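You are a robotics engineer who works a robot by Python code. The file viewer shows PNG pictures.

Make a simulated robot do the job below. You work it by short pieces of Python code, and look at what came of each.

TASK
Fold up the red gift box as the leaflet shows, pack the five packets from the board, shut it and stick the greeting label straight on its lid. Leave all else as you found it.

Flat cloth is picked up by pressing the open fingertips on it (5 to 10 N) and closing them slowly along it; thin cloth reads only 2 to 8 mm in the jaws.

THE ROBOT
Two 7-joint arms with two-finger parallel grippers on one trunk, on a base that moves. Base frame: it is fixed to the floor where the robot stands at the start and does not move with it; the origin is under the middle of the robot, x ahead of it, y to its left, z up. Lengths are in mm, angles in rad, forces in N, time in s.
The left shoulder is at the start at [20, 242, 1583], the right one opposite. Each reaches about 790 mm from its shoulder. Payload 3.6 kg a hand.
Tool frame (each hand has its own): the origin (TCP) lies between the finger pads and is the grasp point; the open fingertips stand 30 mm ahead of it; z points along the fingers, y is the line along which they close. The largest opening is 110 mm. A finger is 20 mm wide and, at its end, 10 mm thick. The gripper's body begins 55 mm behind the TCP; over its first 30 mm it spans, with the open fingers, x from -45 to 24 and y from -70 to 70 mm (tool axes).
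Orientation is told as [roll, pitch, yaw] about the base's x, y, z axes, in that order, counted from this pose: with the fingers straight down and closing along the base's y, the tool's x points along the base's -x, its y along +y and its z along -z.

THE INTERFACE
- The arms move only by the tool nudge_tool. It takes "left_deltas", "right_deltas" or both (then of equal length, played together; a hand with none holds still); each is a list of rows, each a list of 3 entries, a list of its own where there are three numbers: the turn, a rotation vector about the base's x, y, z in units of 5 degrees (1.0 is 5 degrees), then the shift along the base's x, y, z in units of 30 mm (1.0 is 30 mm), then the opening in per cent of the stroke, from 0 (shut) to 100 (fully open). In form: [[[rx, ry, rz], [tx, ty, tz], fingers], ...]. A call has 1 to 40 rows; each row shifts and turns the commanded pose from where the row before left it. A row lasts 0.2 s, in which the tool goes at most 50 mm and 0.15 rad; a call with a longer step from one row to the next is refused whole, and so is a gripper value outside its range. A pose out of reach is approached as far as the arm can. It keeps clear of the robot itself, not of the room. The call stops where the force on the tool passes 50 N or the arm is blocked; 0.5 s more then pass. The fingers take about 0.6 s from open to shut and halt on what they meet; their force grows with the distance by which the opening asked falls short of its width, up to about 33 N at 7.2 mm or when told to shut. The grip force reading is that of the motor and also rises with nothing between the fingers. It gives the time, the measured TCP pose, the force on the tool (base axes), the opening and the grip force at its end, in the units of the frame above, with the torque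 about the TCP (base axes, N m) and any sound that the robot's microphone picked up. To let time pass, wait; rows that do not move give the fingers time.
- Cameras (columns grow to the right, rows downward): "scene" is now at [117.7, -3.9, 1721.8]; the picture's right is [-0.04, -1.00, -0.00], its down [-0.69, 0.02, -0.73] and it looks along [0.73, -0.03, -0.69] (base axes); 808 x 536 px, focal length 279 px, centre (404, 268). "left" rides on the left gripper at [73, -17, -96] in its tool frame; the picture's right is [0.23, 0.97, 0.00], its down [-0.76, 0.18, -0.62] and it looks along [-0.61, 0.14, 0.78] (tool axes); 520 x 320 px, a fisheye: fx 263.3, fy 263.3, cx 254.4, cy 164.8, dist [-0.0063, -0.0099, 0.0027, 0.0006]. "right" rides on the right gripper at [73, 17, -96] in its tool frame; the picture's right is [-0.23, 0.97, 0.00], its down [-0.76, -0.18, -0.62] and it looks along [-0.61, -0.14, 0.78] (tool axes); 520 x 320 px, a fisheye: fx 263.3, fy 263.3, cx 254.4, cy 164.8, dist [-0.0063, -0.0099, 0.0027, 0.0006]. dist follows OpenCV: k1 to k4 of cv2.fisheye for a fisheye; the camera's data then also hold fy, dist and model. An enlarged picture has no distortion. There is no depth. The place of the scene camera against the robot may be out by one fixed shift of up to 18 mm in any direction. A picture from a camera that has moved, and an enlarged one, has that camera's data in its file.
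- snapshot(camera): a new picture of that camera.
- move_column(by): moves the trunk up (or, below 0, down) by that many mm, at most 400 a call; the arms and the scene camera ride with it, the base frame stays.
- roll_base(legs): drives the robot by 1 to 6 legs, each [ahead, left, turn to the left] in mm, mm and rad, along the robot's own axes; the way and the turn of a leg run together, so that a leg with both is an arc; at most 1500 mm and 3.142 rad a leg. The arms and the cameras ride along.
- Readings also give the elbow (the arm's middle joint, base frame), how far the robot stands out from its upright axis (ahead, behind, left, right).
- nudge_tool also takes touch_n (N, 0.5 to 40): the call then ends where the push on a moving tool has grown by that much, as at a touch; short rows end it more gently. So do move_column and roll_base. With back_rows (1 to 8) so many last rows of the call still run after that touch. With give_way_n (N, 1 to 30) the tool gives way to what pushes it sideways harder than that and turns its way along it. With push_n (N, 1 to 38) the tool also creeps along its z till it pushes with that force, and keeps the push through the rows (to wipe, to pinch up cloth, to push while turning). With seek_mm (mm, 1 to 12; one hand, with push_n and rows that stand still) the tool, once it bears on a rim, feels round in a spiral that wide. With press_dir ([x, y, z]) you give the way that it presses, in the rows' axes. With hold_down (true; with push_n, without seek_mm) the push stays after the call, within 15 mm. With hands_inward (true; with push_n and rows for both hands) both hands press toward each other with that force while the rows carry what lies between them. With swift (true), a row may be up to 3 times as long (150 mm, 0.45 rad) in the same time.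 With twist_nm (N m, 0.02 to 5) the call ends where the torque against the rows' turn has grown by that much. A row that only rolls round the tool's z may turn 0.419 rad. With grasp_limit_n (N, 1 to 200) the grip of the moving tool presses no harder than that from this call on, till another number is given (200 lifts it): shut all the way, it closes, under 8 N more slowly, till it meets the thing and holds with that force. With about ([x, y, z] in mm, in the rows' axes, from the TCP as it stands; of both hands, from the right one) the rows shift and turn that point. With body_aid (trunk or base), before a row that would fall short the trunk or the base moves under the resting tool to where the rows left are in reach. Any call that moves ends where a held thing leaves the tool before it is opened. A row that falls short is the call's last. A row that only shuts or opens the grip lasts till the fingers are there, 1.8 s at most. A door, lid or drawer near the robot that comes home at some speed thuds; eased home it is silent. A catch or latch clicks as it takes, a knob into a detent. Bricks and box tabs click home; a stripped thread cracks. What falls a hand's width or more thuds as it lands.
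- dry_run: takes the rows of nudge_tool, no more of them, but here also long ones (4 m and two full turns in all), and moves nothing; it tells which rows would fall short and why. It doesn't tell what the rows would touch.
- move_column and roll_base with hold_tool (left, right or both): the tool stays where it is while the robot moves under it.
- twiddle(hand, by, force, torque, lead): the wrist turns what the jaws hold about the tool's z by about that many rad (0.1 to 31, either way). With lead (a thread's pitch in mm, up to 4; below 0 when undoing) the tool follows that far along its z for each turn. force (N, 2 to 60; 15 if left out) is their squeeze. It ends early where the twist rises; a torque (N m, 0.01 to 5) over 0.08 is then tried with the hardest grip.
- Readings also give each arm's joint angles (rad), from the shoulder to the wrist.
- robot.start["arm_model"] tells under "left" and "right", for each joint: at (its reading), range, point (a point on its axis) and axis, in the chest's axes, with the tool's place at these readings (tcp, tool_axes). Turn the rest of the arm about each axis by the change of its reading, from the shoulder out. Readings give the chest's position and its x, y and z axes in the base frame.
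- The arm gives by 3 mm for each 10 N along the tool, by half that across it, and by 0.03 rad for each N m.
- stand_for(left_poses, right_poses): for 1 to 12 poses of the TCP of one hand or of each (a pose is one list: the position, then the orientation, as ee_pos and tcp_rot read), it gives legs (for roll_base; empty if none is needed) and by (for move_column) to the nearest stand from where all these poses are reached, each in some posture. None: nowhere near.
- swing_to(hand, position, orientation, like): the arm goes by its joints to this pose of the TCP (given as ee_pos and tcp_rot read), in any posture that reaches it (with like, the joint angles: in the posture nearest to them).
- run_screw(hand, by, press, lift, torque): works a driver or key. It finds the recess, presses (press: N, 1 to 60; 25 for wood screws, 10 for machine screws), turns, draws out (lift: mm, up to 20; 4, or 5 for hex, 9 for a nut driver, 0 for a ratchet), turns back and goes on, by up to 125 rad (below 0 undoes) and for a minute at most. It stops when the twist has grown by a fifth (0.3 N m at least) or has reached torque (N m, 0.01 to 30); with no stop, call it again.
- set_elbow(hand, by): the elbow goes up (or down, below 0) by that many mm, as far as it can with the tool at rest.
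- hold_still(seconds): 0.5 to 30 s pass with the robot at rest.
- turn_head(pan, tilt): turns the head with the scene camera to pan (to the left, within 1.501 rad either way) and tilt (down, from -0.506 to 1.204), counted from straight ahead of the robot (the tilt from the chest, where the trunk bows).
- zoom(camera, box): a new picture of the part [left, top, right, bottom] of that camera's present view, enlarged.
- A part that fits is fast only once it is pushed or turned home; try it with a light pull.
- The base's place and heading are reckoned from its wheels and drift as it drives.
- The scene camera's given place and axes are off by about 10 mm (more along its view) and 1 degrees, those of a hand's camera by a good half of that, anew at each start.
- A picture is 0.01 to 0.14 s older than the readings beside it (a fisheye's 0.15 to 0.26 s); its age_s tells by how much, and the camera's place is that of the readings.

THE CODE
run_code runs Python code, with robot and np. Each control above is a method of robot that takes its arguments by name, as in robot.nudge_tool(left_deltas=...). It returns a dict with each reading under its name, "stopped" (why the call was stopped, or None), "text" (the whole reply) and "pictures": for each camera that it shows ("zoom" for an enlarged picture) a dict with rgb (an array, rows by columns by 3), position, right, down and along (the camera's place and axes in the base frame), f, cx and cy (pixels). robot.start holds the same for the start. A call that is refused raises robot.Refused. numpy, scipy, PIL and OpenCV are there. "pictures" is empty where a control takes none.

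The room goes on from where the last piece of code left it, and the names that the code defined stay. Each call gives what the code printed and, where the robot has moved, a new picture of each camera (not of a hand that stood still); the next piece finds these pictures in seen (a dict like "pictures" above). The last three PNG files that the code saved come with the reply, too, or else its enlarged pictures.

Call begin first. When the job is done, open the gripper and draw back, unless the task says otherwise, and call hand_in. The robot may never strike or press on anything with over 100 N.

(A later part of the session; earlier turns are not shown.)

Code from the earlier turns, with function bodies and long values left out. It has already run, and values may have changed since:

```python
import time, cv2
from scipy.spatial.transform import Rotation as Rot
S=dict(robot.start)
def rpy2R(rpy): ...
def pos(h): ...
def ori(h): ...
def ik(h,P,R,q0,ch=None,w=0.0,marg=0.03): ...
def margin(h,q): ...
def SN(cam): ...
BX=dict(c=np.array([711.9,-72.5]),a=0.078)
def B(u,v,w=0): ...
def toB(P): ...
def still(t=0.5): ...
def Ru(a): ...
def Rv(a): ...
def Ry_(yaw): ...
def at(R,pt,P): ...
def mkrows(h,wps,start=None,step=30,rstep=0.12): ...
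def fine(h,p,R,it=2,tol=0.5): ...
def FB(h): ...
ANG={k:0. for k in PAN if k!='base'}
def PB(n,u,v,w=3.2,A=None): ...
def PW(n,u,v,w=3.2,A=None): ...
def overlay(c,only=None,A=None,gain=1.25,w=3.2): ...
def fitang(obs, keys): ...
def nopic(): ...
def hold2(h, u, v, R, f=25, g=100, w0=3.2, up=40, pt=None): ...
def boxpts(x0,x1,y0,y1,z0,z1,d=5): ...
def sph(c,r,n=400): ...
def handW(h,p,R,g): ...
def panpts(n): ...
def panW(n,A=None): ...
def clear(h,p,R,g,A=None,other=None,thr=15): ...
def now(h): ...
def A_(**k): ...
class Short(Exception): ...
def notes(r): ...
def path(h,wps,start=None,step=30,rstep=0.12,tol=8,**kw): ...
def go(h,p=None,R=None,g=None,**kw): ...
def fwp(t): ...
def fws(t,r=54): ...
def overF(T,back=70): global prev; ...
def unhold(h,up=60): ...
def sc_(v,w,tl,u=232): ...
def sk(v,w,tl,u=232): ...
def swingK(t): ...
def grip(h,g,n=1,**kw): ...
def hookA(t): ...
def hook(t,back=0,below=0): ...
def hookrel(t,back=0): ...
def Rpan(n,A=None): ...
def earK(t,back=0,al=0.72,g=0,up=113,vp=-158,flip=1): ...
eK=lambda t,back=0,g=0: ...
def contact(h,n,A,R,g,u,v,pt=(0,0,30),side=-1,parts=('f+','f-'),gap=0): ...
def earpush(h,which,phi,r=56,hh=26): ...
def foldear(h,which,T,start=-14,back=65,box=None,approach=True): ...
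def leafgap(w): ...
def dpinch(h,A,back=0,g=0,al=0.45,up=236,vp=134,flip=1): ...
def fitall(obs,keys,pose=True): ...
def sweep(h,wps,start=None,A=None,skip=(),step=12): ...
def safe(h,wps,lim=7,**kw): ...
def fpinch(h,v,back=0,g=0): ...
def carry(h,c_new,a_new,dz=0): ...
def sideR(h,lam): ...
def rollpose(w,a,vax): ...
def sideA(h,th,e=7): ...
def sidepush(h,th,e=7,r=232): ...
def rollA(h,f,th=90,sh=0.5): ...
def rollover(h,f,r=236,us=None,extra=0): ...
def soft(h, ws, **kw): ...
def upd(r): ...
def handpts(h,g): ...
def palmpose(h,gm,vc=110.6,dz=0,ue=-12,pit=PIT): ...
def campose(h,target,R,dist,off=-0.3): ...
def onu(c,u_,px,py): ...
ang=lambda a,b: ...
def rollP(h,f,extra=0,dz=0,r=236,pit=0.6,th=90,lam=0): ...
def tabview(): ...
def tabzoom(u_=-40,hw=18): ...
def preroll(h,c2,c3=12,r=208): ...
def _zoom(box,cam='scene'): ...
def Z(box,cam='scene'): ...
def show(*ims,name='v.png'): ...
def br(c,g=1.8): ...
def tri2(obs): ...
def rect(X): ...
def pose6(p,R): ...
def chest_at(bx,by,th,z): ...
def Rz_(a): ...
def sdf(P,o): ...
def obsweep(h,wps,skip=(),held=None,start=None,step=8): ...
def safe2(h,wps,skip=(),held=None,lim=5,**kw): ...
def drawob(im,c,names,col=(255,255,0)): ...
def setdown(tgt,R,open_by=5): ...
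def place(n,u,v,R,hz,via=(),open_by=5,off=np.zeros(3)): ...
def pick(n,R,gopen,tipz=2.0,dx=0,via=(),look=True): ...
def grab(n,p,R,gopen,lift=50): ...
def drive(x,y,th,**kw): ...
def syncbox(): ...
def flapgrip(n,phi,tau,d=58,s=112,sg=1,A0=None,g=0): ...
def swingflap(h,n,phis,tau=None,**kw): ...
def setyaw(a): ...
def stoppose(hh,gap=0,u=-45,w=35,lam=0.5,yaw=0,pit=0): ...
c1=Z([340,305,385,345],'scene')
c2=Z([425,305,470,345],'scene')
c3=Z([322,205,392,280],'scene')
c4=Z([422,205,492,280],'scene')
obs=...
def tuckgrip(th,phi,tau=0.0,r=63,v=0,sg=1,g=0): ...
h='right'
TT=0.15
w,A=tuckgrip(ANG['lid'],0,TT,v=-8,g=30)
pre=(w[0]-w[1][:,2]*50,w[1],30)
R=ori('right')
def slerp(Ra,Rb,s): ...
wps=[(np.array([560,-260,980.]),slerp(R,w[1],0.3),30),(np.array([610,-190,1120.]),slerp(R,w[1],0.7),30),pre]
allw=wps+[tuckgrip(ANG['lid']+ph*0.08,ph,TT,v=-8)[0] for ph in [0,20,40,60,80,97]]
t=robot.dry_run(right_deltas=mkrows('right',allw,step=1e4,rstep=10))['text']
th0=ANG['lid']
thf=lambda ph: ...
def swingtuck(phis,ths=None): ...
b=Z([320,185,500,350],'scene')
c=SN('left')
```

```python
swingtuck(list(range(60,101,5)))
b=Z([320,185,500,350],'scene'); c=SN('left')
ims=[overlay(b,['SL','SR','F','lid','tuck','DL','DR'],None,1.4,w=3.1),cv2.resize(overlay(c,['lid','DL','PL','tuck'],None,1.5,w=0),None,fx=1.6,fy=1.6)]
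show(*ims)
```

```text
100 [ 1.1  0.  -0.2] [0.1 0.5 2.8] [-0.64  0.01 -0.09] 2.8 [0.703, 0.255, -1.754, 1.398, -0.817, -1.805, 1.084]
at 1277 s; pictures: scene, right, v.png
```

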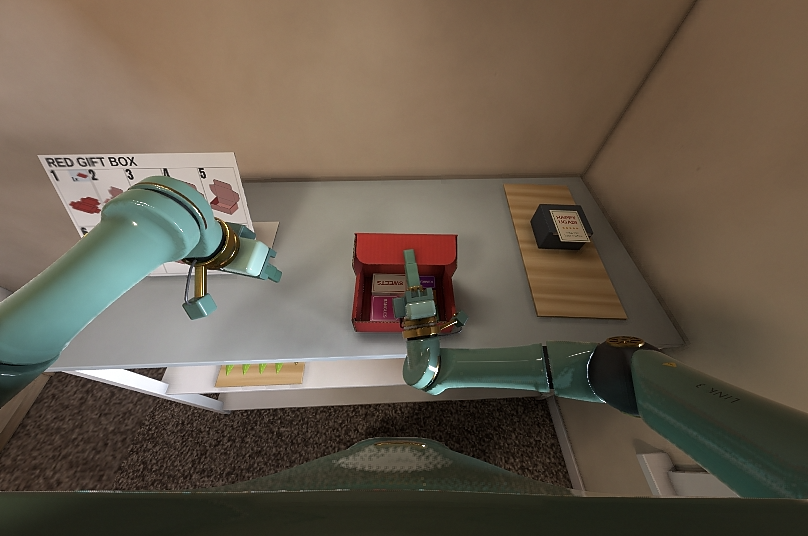

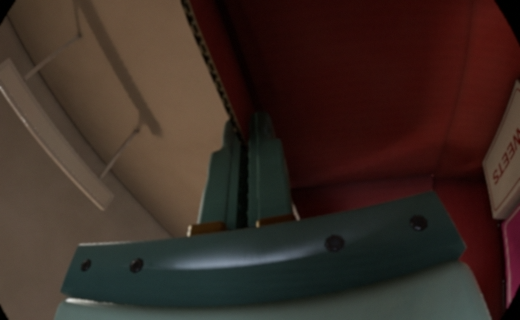

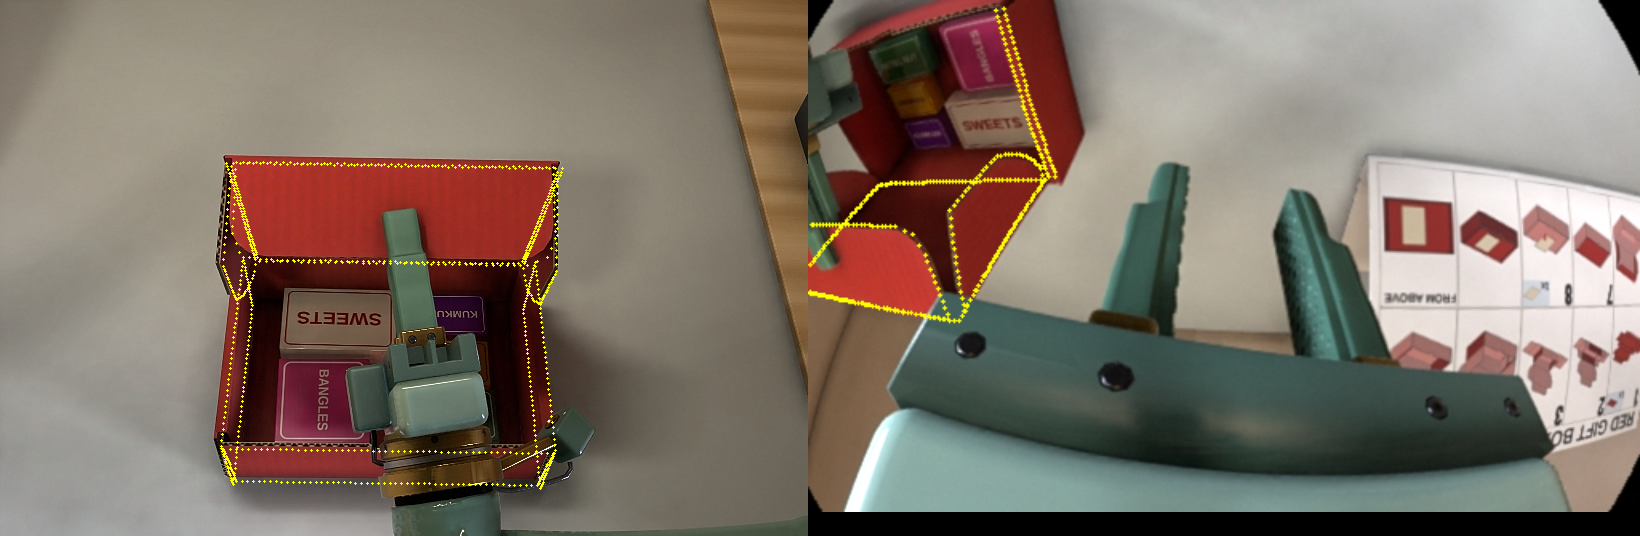

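```python
ph=[95,90,85,80,75,70,65,61]
swingtuck(ph,list(np.linspace(11.5,4,len(ph))))
grip(h,30,3); still(0.6)
R=ori(h); go(h,pos(h)-R[:,2]*45,R,step=12)
print(S['right_joint angles'],S['right_elbow'])
wps=[(np.array([560,-230,1060.]),slerp(R,rpy2R([-0.2,0,1.2]),0.6),0)]
safe2(h,wps,step=25); still(0.6)
b=Z([320,185,500,350],'scene'); c=SN('left'); d=SN('right')
show(overlay(b,['SL','SR','F','lid','tuck','DL','DR'],None,1.4,w=0),overlay(c,['lid','DL','PL','tuck'],None,1.5,w=0),overlay(d,['lid','DR','PR','tuck'],None,1.5,w=0))
```

```text
61 [-0.4  0.7  1.5] [-0.2 -0.7  4.2] [-0.7  -0.22  0.  ] 2.2 [0.822, 0.375, -1.415, 2.0, 0.225, -1.724, 0.443]
[0.749, 0.396, -1.393, 2.169, 0.253, -1.88, 0.463] [367.3, -356.4, 1070.6]
at 1287 s; pictures: scene, right, v.png
```

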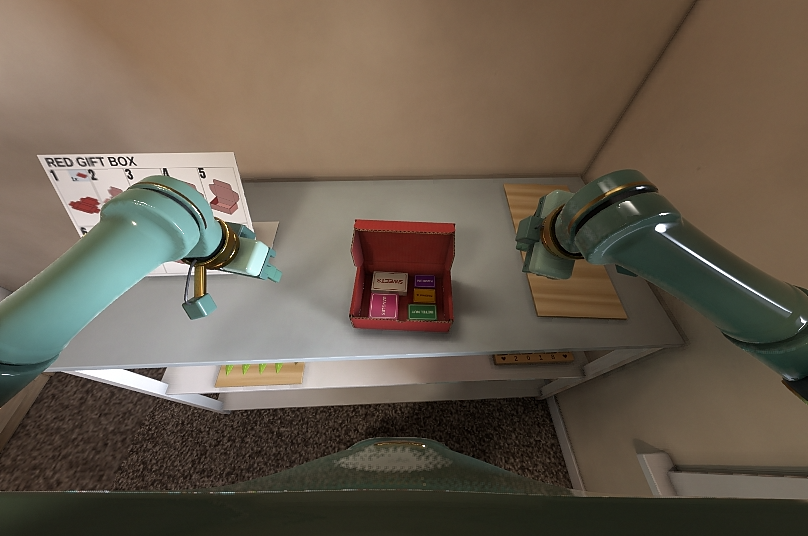

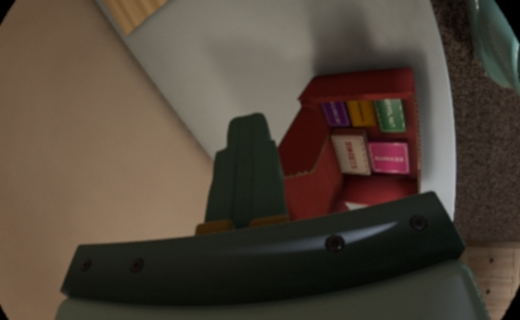

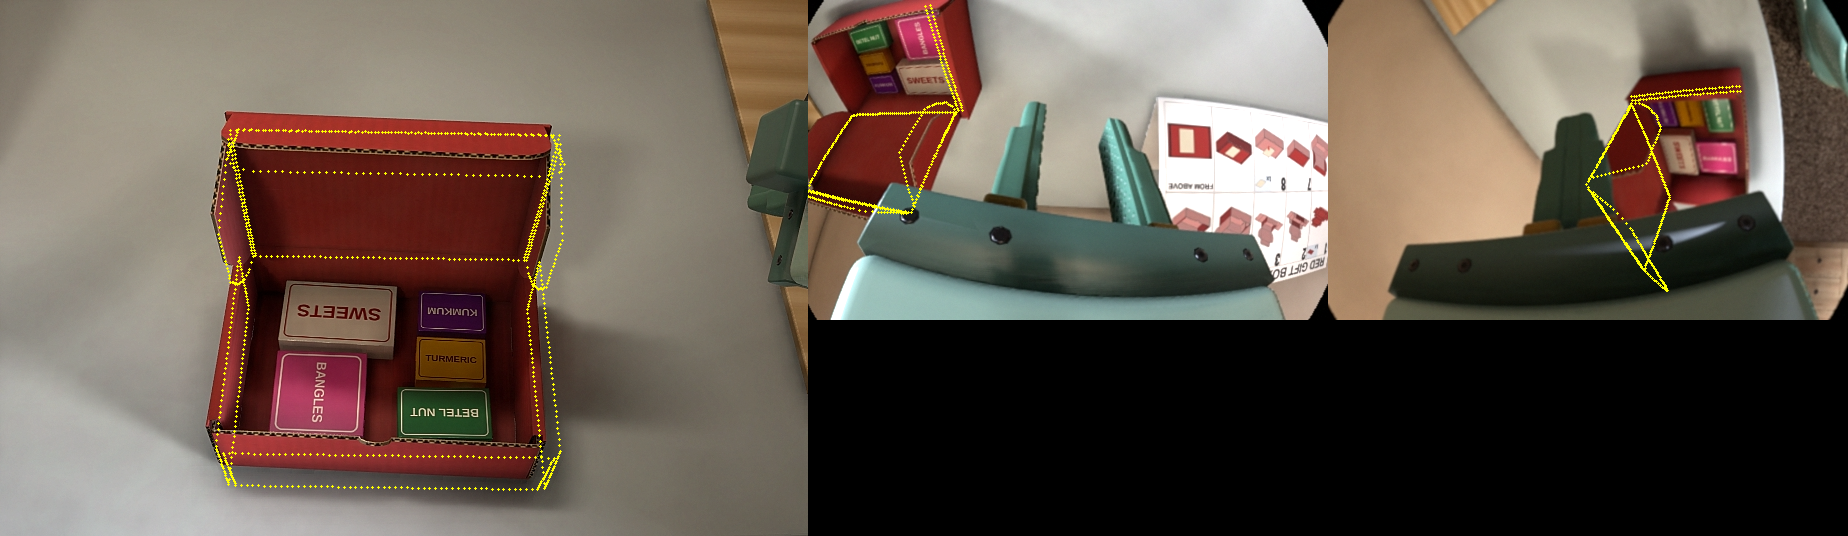

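```python
c1=Z([338,298,383,338],'scene'); c2=Z([420,302,465,342],'scene'); c3=Z([335,212,385,262],'scene'); c4=Z([425,215,475,265],'scene')
show(br(c1,1.4),br(c2,1.4)); show(br(c3,1.4),br(c4,1.4),name='w.png')
```

```text
at 1287 s; pictures: v.png, w.png
```

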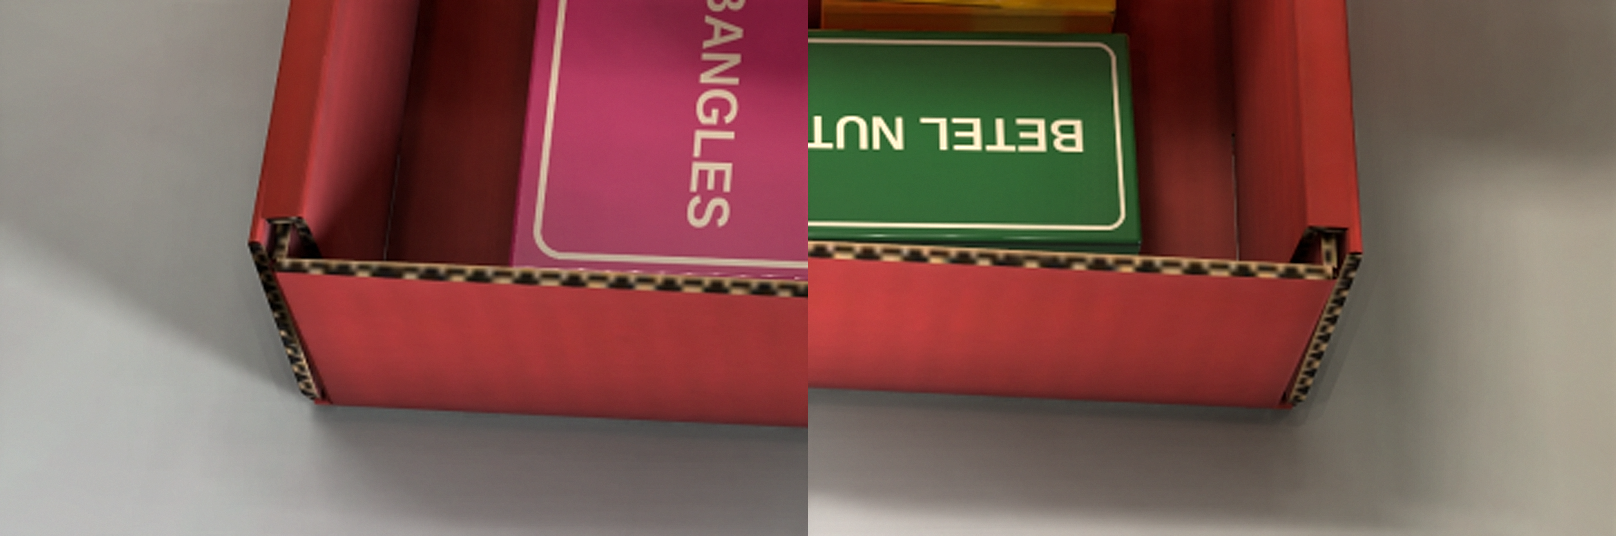

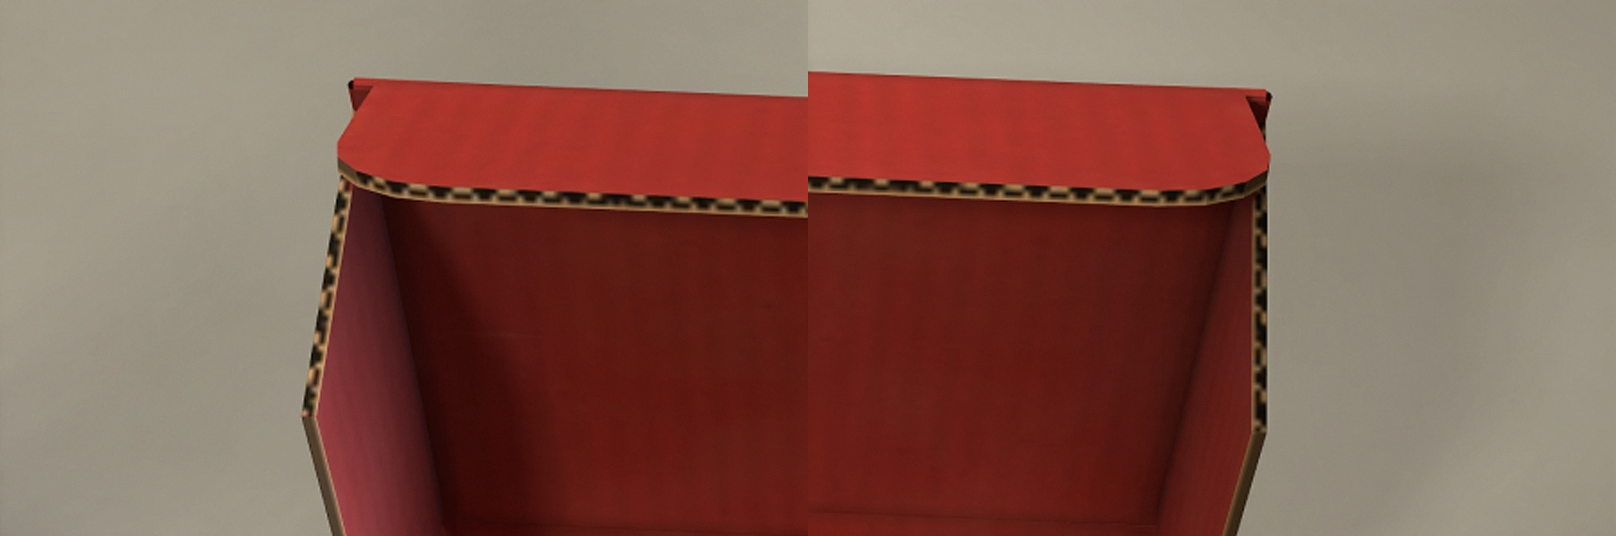

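```python
obs=[(c1,'F',(-143.5,110,0),(276,271)),(c2,'F',(-143.5,-110,0),(522,280)),(c1,'base',(-76,113.5,0),(314,403)),(c2,'base',(-76,-113.5,0),(486,409)),
(c1,'SL',(-77,181.7,0),(248,242)),(c2,'SR',(-77,-181.7,0),(553,252)),
(c3,'DL',(267.4,160.2,3.1),(315,417)),(c3,'DL',(267.4,160.2,0),(302,417)),(c4,'DR',(267.4,-160.2,3.1),(445,433)),(c4,'DR',(267.4,-160.2,0),(459,433)),
(c3,'tuck',(296,97,0),(373,86)),(c4,'tuck',(296,-97,0),(438,97)),(c3,'tuck',(357,72,0),(420,184)),(c4,'tuck',(357,-72,0),(362,191))]
fitall(obs,['F','lid','DL','DR','tuck']); syncbox()
drive(165,-25,0.007)
r=upd(robot.move_column(by=-75)); print(S['chest position'],pos('left'),pos('right'))
def tpush(th,phi,r=38,v=68,gap=0,pit=0.0):
    A=A_(lid=th,tuck=phi); R=Rv(-pit)@Ry_(0); P=PW('tuck',295+r,v,-gap,A)
    return (at(R,[-9.5,0,29.5],P),R,0),A
def lpush(th,s=135,v=0,gap=0,pit=0.0):
    A=A_(lid=th); R=Rv(-pit)@Ry_(0); P=PW('lid',146+s,v,-gap,A)
    return (at(R,[9.5,0,29.5],P),R,0),A
def backstop(hh,gap=0,v=72,w=22,lam=0.7):
    s=1 if hh=='left' else -1; R=Ru(-s*lam)@Ry_(0)
    return (at(R,[10,0,30],B(77.6+gap,s*v,w)),R,0)
q=np.array(S['right_joint angles'])
for th in [0,20,40,62]:
    w,A=lpush(th,v=-10); q,ep,er=ik('right',w[0],w[1],q,w=0.02); print('L',th,w[0].round(0),round(ep,1),q.round(2),clear('right',*w,A,thr=12))
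wa=backstop('left'); qa,ep,er=ik('left',wa[0],wa[1],np.array(S['left_joint angles']),w=0.02); print('A',round(ep,1),qa.round(2),clear('left',*wa,A_(lid=30),thr=25))
for th,ph in [(33,60),(45,68),(53,80),(58,92),(60,101),(67,101.5),(72,101.5)]:
    w,A=tpush(th,ph); q,ep,er=ik('right',w[0],w[1],q,w=0.02); print('T',th,ph,toB(w[0]).round(0),round(ep,1),q.round(2),PB('tuck',357,0,0,A).round(1),clear('right',*w,A,wa,thr=12))
print(PB('F',-143.5,0,3.1))
```

```text
box [594.3 -22. ] -0.0289 {'F': 86.7, 'lid': 3.8, 'DL': 86.2, 'DR': 90.2, 'tuck': 56.1} [0.5 0.6 0.5 0.7 0.5 0.2 0.9 0.7 0.6 0.7 0.8 0.9 6.5 4.5]
None [165.4, -22.6, 0.008] [ 593.7 -229.1 1061.7] [ 564.   231.6 1011.2] [374.4, -473.6, 1129.6]
[205.7, -23.6, 1227.5] [565.1 230.4 936.5] [ 594.8 -229.1  986.9]
L 0 [ 681.  -34. 1016.] 0.0 [ 1.47  0.15 -1.31  1.32  2.05 -2.15  1.84] f+/lid:-1 f+/tuck:-0 f-/lid:-0 f-/tuck:0
L 20 [ 635.  -33. 1008.] 0.0 [ 1.46  0.21 -1.37  1.55  2.08 -2.13  2.  ] f+/lid:-1 f+/tuck:4 f-/lid:-0 f-/tuck:4
L 40 [594. -31. 985.] 0.0 [ 1.41  0.25 -1.41  1.71  2.03 -2.09  2.11] f+/lid:-1 f+/tuck:7 f-/lid:-0 f-/tuck:8
L 62 [561. -30. 945.] 0.0 [ 1.32  0.26 -1.46  1.81  1.92 -2.05  2.16] f+/lid:-1 f+/tuck:10 f-/lid:-0 f-/tuck:11
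A 0.0 [ 0.78  0.34 -0.75  1.18  1.75 -1.5   0.83] f+/base:12 f+/K:-1 f+/lid:7 f+/eKL:-1 f+/SL:-1 f+/PL:3 f+/IL:3 f+/DL:9 f+/table:15 f-/base:19 f-/K:0 f-/lid:1 f-/eKL:0 f-/SL:-1 f-/PL:3 f-/IL:3 f-/DL:2 f-/table:21 body/K:22 body/lid:7 body/eKL:24 body/SL:20 body/PL:20 body/IL:24 body/DL:7 cam/lid:12 cam/DL:5
T 33 60 [-53.  67. 226.] 0.0 [ 1.49  0.02 -1.47  1.67  2.09 -2.08  2.31] [-67.1   0.  194.9] f+/tuck:-0 f-/tuck:0
T 45 68 [-74.  67. 193.] 0.0 [ 1.41  0.02 -1.51  1.73  2.   -2.05  2.34] [-87.1   0.  154.2] f+/tuck:-0 f-/tuck:-0
T 53 80 [-81.  67. 166.] 0.0 [ 1.35  0.03 -1.54  1.73  1.91 -2.02  2.33] [-89.4   0.  120.2] f+/tuck:-0 f-/tuck:-0
T 58 92 [-80.  67. 148.] 0.0 [ 1.3   0.03 -1.55  1.7   1.86 -2.    2.3 ] [-82.7   0.   97.7] f+/tuck:-0 f-/tuck:-0 body/OTHER:58
T 60 101 [-76.  67. 140.] 0.0 [ 1.29  0.03 -1.55  1.68  1.83 -1.99  2.27] [-74.7   0.   88. ] f+/lid:12 f+/tuck:-0 f-/lid:11 f-/tuck:-0 body/OTHER:51
T 67 101.5 [-80.  67. 122.] 0.0 [ 1.24  0.03 -1.56  1.67  1.78 -1.97  2.25] [-75.1   0.   69.4] f+/lid:7 f+/tuck:-0 f-/lid:6 f-/tuck:-1 body/OTHER:44
T 72 101.5 [-81.  67. 110.] 0.0 [ 1.21  0.03 -1.57  1.65  1.74 -1.95  2.23] [-74.3   0.   56.2] f+/F:9 f+/lid:4 f+/tuck:-0 f-/F:9 f-/lid:3 f-/tuck:-1 body/OTHER:38
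[-78.41021934   0.          69.07363072]
at 1290 s; pictures: scene, right, left
```

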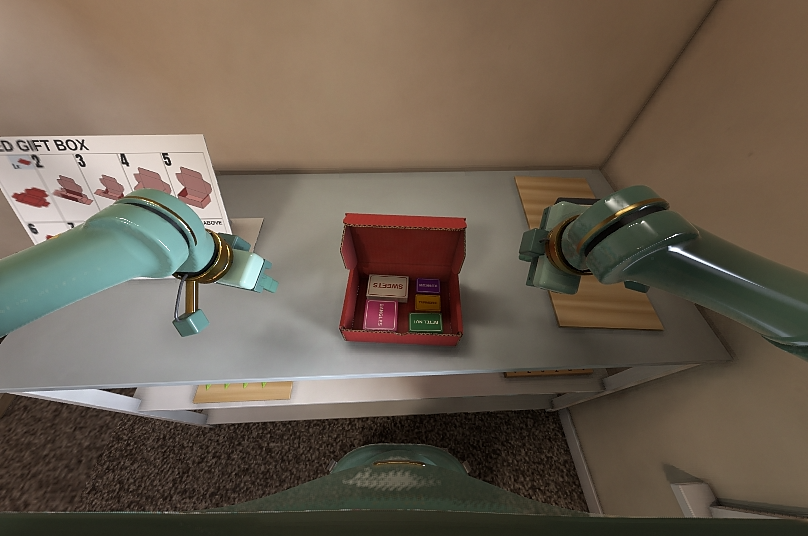

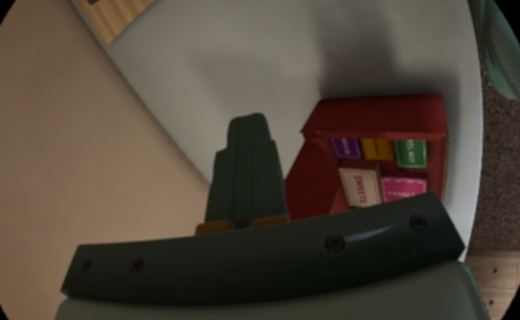

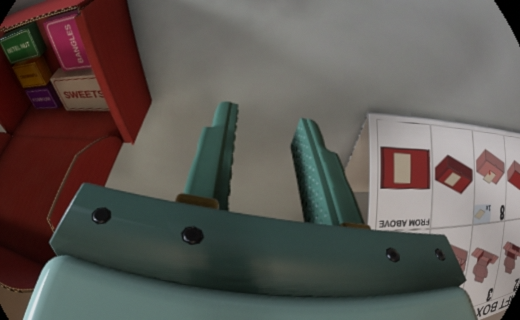

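```python
th0=ANG['lid']; w,A=lpush(th0,v=-5,gap=10)
wps=[(np.array([680,-200,1050.]),slerp(ori('right'),w[1],0.6),0),(w[0]+[10,0,25],w[1],0),w]
safe2('right',wps,step=25,lim=4)
def pushlid(ths,s=135,v=-5):
    wps=[lpush(t,s=s,v=v)[0] for t in ths]
    path('right',wps,step=6); still(0.6); ANG['lid']=ths[-1]; print(ths[-1],(pos('right')-wps[-1][0]).round(1),np.round(S['right_mean force'],2))
def view(names=('SL','SR','F','lid','tuck','DL','DR'),box=[315,200,495,360],hands=('left',)):
    b=Z(box,'scene'); ims=[overlay(b,list(names),None,1.4,w=0)]
    for hh in hands: ims.append(cv2.resize(overlay(SN(hh),[x for x in names if x not in('SL','SR')],None,1.5,w=0),None,fx=1.6,fy=1.6))
    show(*ims)
pushlid([5,10,15,20]); pushlid([25,30,35]); view()
```

```text
20 [-0.6 -0.2 -0.2] [0.43 0.11 0.12]
35 [ 0.4 -0.4  0.1] [ 0.79 -0.39  0.31]
at 1299 s; pictures: scene, right, v.png
```

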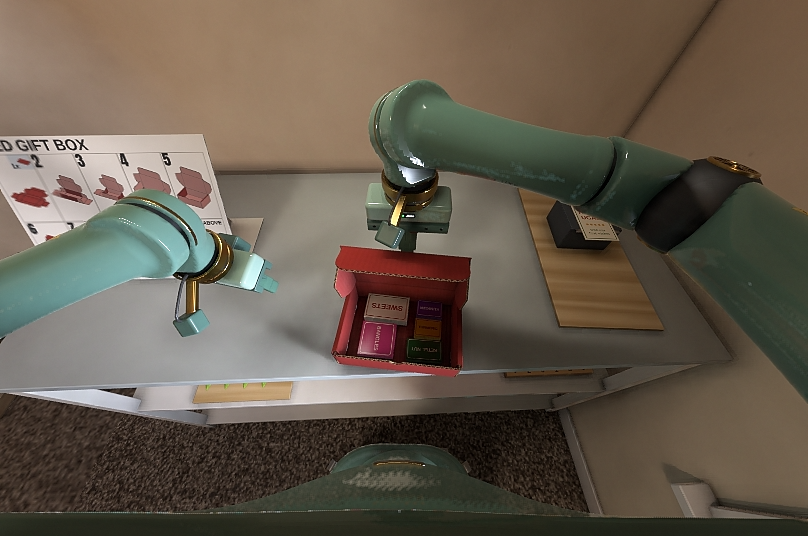

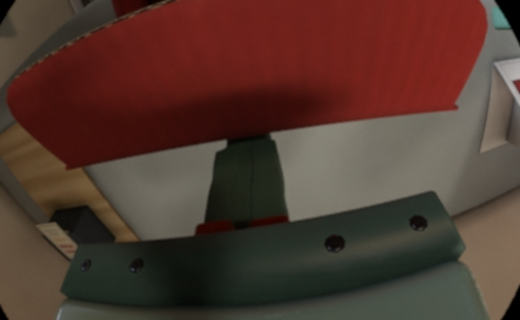

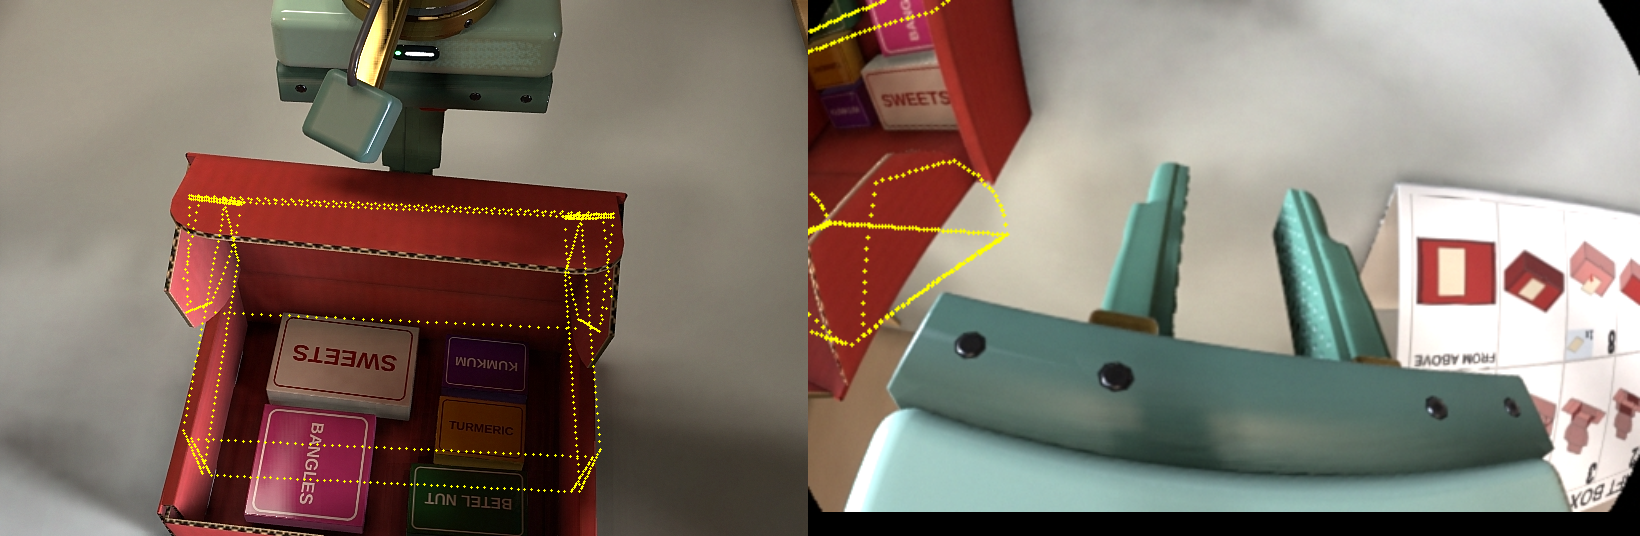

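```python
R=ori('right')
go('right',pos('right')+[50,0,15],R,step=8)
go('right',pos('right')+[0,-60,70],R,step=20)
go('right',np.array([600,-230,1020.]),R,step=25); still(0.5)
c1=Z([320,335,370,380],'scene'); c2=Z([425,345,475,390],'scene'); b=Z([305,215,495,390],'scene')
show(br(c1,1.4),br(c2,1.4)); show(br(b,1.4),name='w.png')
```

```text
at 1304 s; pictures: scene, right, v.png, w.png
```

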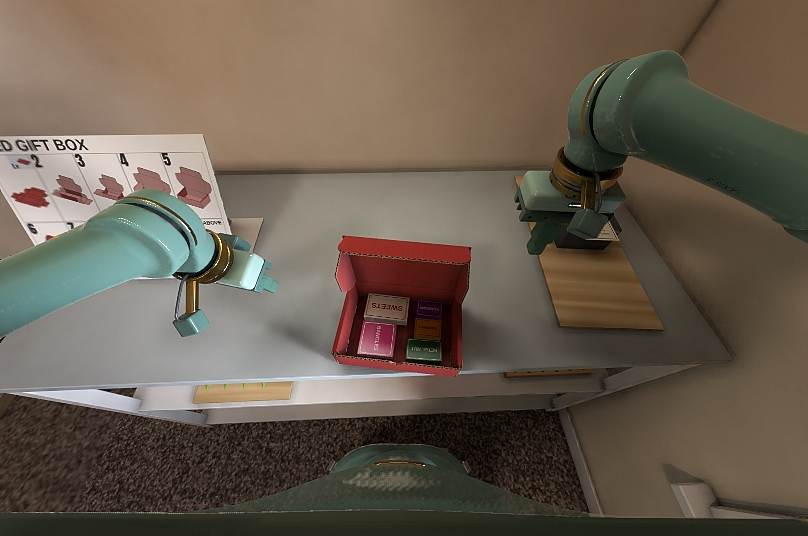

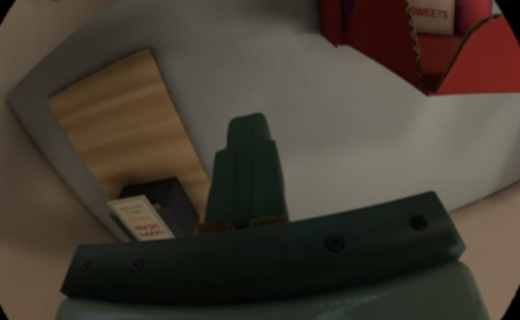

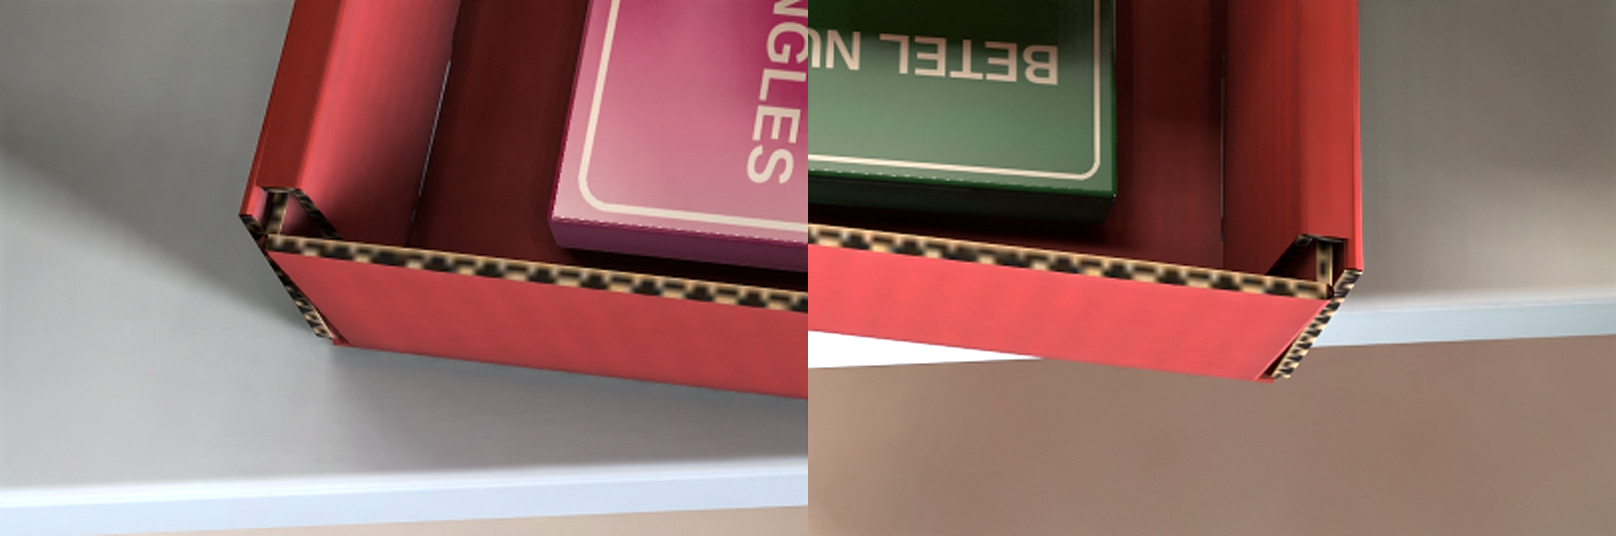

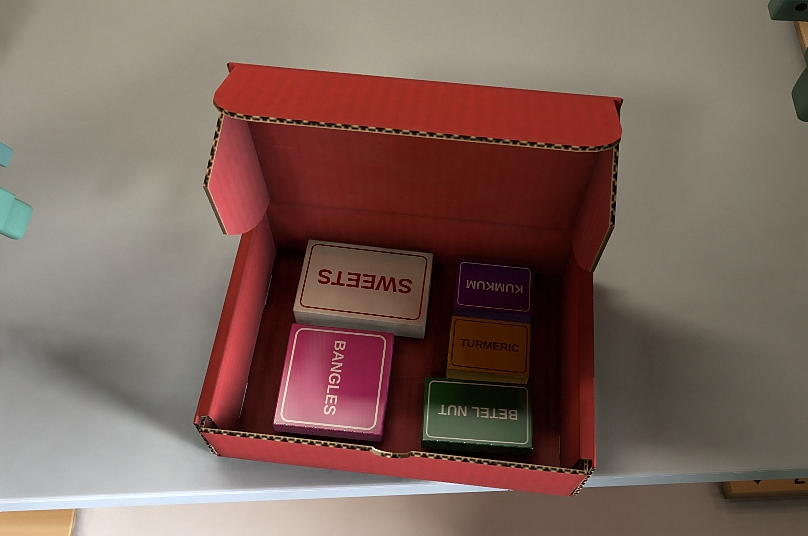

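```python
BX['c']=np.array([540,-22.]); BX['a']=-0.08; ANG['lid']=5
obs=[(c1,'F',(-143.5,110,0),(267,250)),(c2,'F',(-143.5,-110,0),(519,299)),(c1,'base',(-76,113.5,0),(333,343)),(c2,'base',(-76,-113.5,0),(466,382)),
(c1,'SL',(-77,181.7,0),(240,213)),(c2,'SR',(-77,-181.7,0),(555,270)),(b,'tuck',(296,97,0),(234,67)),(b,'tuck',(296,-97,0),(614,101)),(b,'DL',(267.4,160.2,0),(203,186)),(b,'DR',(267.4,-160.2,0),(614,228))]
fitall(obs,['F','lid']); syncbox()
def fpush(gap,w=30,pit=0.15,g=100):
    R=Rv(-pit)@Ry_(0); return (at(R,[-10,0,30],PW('F',-76-(w-1.6),0,-gap)),R,g)
w0=fpush(12); print(clear('right',*w0,thr=25),w0[0])
BXs=dict(c=BX['c'].copy(),a=BX['a']); wps=[]
for s in np.linspace(0,1,8):
    BX['c']=BXs['c']+(np.array([585,-25])-BXs['c'])*s; BX['a']=BXs['a']+(0.005-BXs['a'])*s; wps.append(fpush(0))
BX.update(c=BXs['c'].copy(),a=BXs['a'])
app=[(np.array([500,-210,985.]),w0[1],100),(w0[0]+[-5,-60,85],w0[1],100),(w0[0]+[0,0,60],w0[1],100),w0]
print(sweep('right',app)); t=robot.dry_run(right_deltas=mkrows('right',app+wps,step=1e4,rstep=10))['text']; print(t)
```

```text
box [540.8 -18.9] -0.0914 {'F': 86.7, 'lid': 5.1} [0.5 0.3 0.4 0.4 0.6 0.5 1.5 0.7 1.2 1. ]
f+/F:16 f-/F:8 [435.58290985  -9.90772792 836.83199407]
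(np.float64(5.7), 'f-/F s=0.40')
right hand would fall short: row 2, 3, 4, 5, 6 (row 2: the arm would meet the robot's body; short by 59.0 mm and 0.0 rad; another posture of the arm reaches the last pose; with body_aid the robot looks for a place from which the rows are in reach)
at 1304 s; pictures: scene
```

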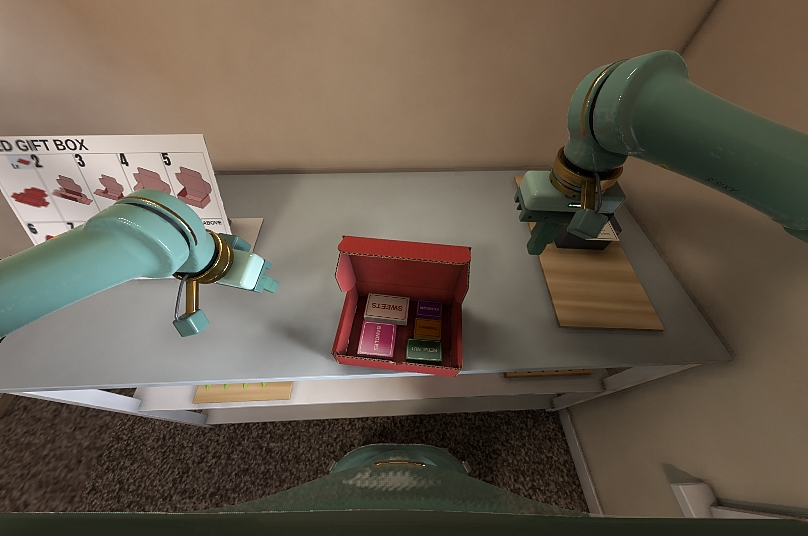

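```python
drive(95,-22.6,0.008)
app=[(np.array([470,-210,985.]),w0[1],100),(w0[0]+[-12,-60,85],w0[1],100),(w0[0]+[-8,0,60],w0[1],100),(w0[0]+[-3,0,0],w0[1],100)]
print(sweep('right',app)); t=robot.dry_run(right_deltas=mkrows('right',app+wps,step=1e4,rstep=10))['text']; print(t); assert 'every row' in t
safe2('right',app,step=22,lim=5); still(0.5)
path('right',wps,step=4); still(0.6); print(FB('right'))
BX['c']=np.array([585,-25.]); BX['a']=0.005; syncbox()
go('right',pos('right')+[-15,0,0],step=8); go('right',pos('right')+[0,0,70],step=20)
go('right',np.array([500,-230,960.]),Ry_(0),g=0,step=25)
drive(160,-22.6,0.008)
c1=Z([325,305,375,350],'scene'); c2=Z([425,308,475,353],'scene'); b=Z([310,205,490,360],'scene')
show(overlay(c1,['SL','F','base'],None,1.4,w=0),overlay(c2,['SR','F','base'],None,1.4,w=0)); show(overlay(b,['lid','tuck','DL','DR'],None,1.4,w=0),name='w.png')
```

```text
None [93.2, -24.3, 0.003] [ 529.8 -229.7 1019.3] [496.  229.7 933.8] [380.6, -474.0, 1165.6]
(np.float64(10.8), 'f-/F s=1.00')
every row is in reach
[-0.7  0.2 -0.5]
None [157.9, -21.3, 0.014] [ 567.6 -224.5  959.1] [559.5 234.  935.8] [430.1, -477.4, 1135.7]
at 1321 s; pictures: scene, right, left, v.png, w.png
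```

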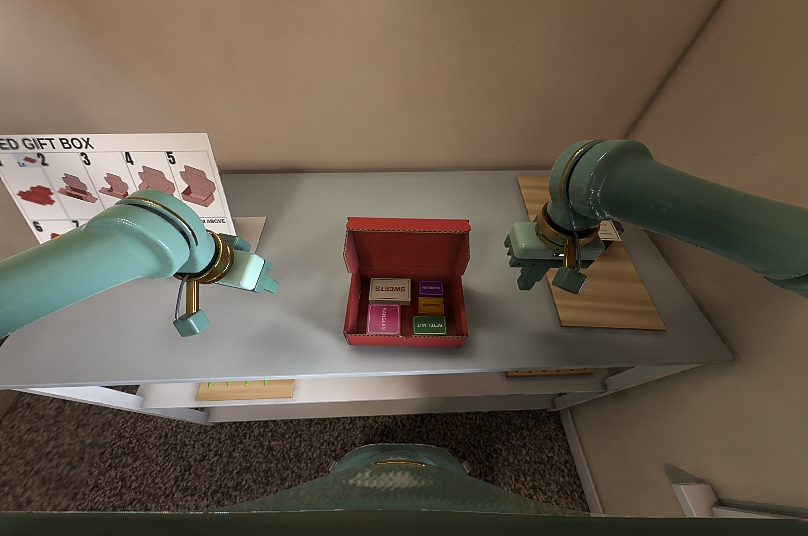

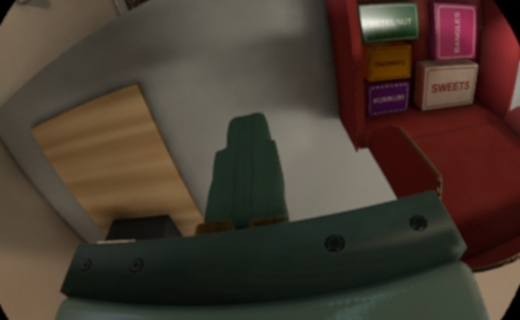

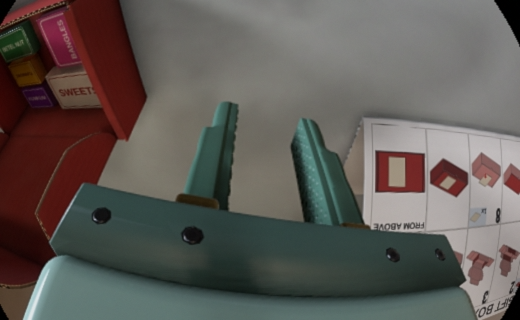

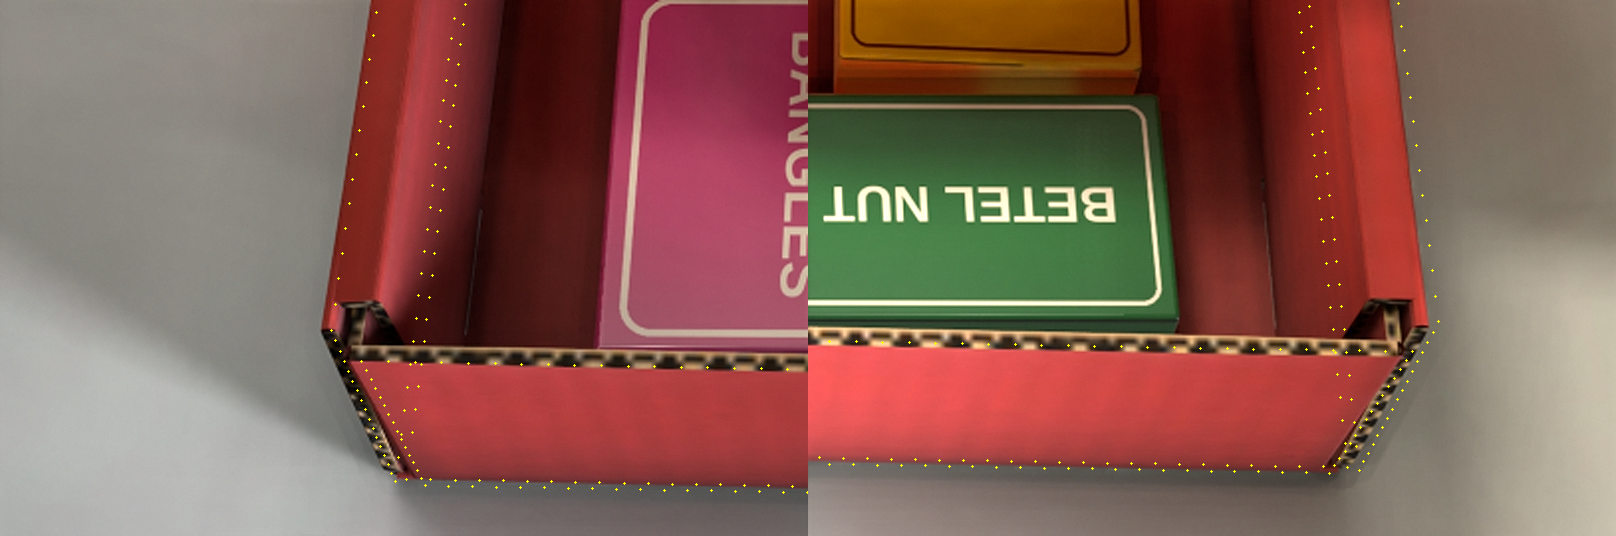

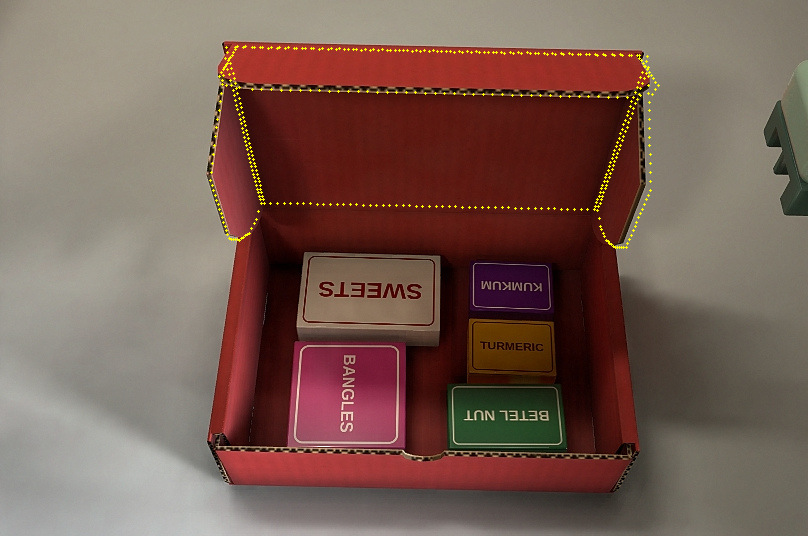

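```python
obs=[(c1,'F',(-143.5,110,0),(350,361)),(c2,'F',(-143.5,-110,0),(594,357)),(c1,'base',(-76,113.5,0),(400,478)),(c2,'base',(-76,-113.5,0),(533,472)),
(c1,'SL',(-77,181.7,0),(321,328)),(c2,'SR',(-77,-181.7,0),(621,326)),(b,'tuck',(296,97,0),(235,45)),(b,'tuck',(296,-97,0),(634,55)),(b,'DL',(267.4,160.2,0),(207,171)),(b,'DR',(267.4,-160.2,0),(645,182))]
fitall(obs,['F','lid']); syncbox()
def tpush(th,phi,r=36,v=66,gap=0,pit=0.0):
    A=A_(lid=th,tuck=phi); R=Rv(-pit)@Ry_(0); be=np.radians(th+phi-90)-pit
    P=PW('tuck',295+r,v,-gap-19*max(0,-np.sin(be)),A)
    return (at(R,[-9.5,0,29.7],P),R,0),A
w,A=tpush(ANG['lid'],56.5,gap=8)
app=[(np.array([560,-200,1080.]),w[1],0),(w[0]+[0,-30,35],w[1],0),w]
safe2('right',app,step=22,lim=5); still(0.6)
view(hands=('right',))
```

```text
box [584.7 -23.6] 0.0018 {'F': 86.5, 'lid': 3.9} [0.1 0.1 0.6 0.6 0.2 0.2 1.6 1.9 1.6 1.8]
at 1326 s; pictures: scene, right, v.png
```

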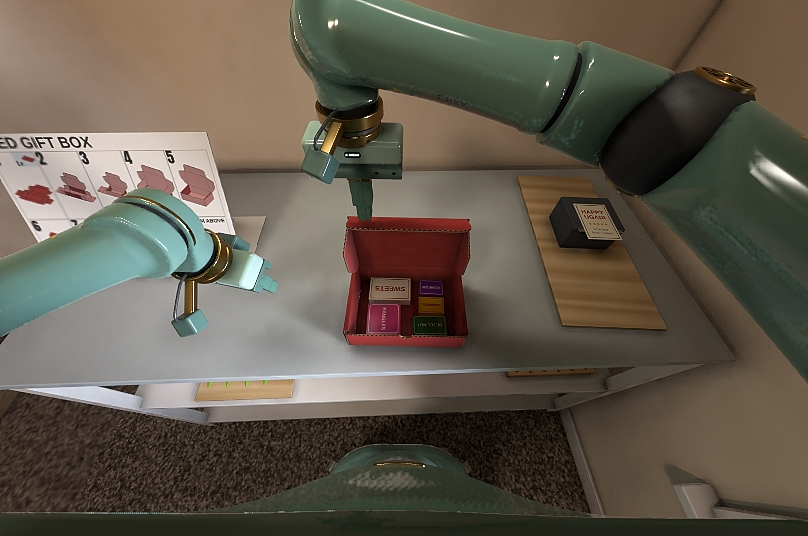

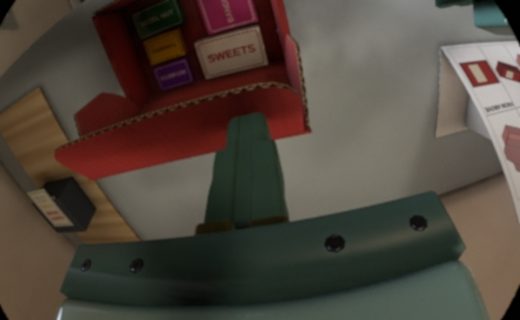

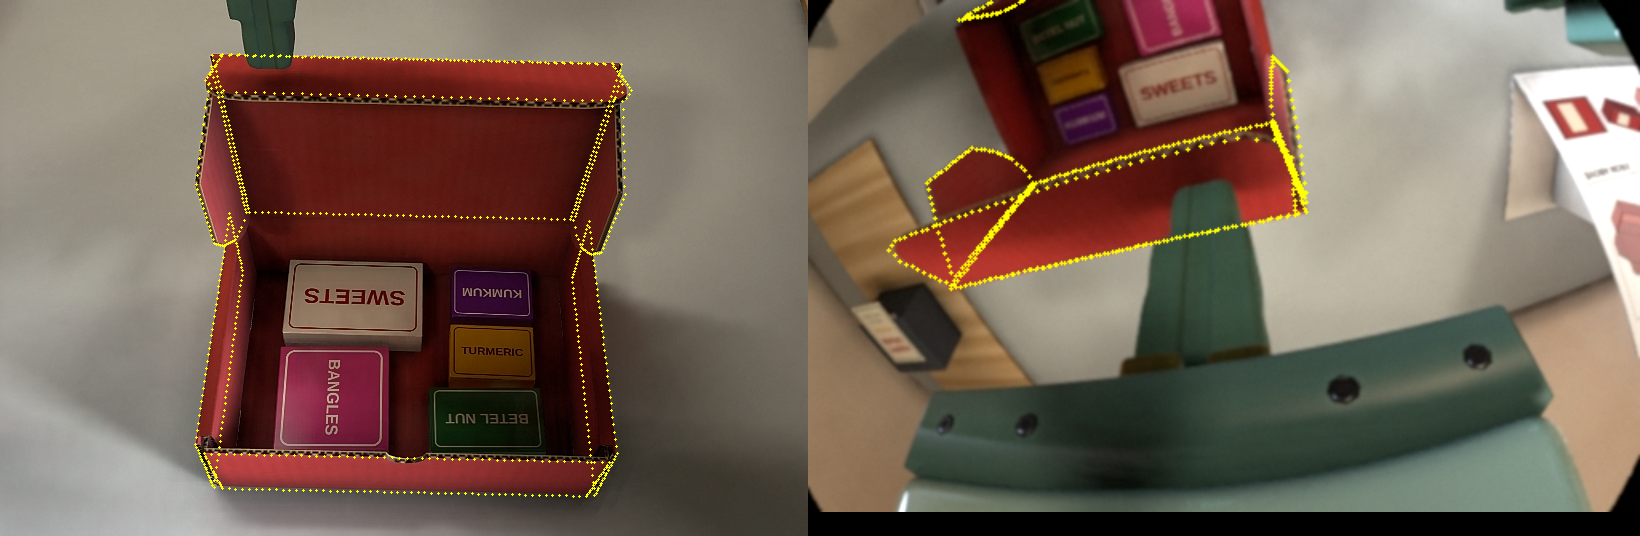

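```python
def tmove(pts,**kw):
    wps=[tpush(t,p,**kw)[0] for t,p in pts]
    path('right',wps,step=4); still(0.7); ANG.update(lid=pts[-1][0],tuck=pts[-1][1])
    print(pts[-1],(pos('right')-wps[-1][0]).round(1),np.round(S['right_mean force'],2),np.round(S['left_mean force'],2))
tmove([(4,57.5),(8,59),(12,60.5),(17,62),(22,63.5)]); view(hands=('right',))
```

```text
(22, 63.5) [-1.1 -0.4 -0.5] [ 0.44 -0.42  1.37] [ 0.2   0.   -0.01]
at 1331 s; pictures: scene, right, v.png
```

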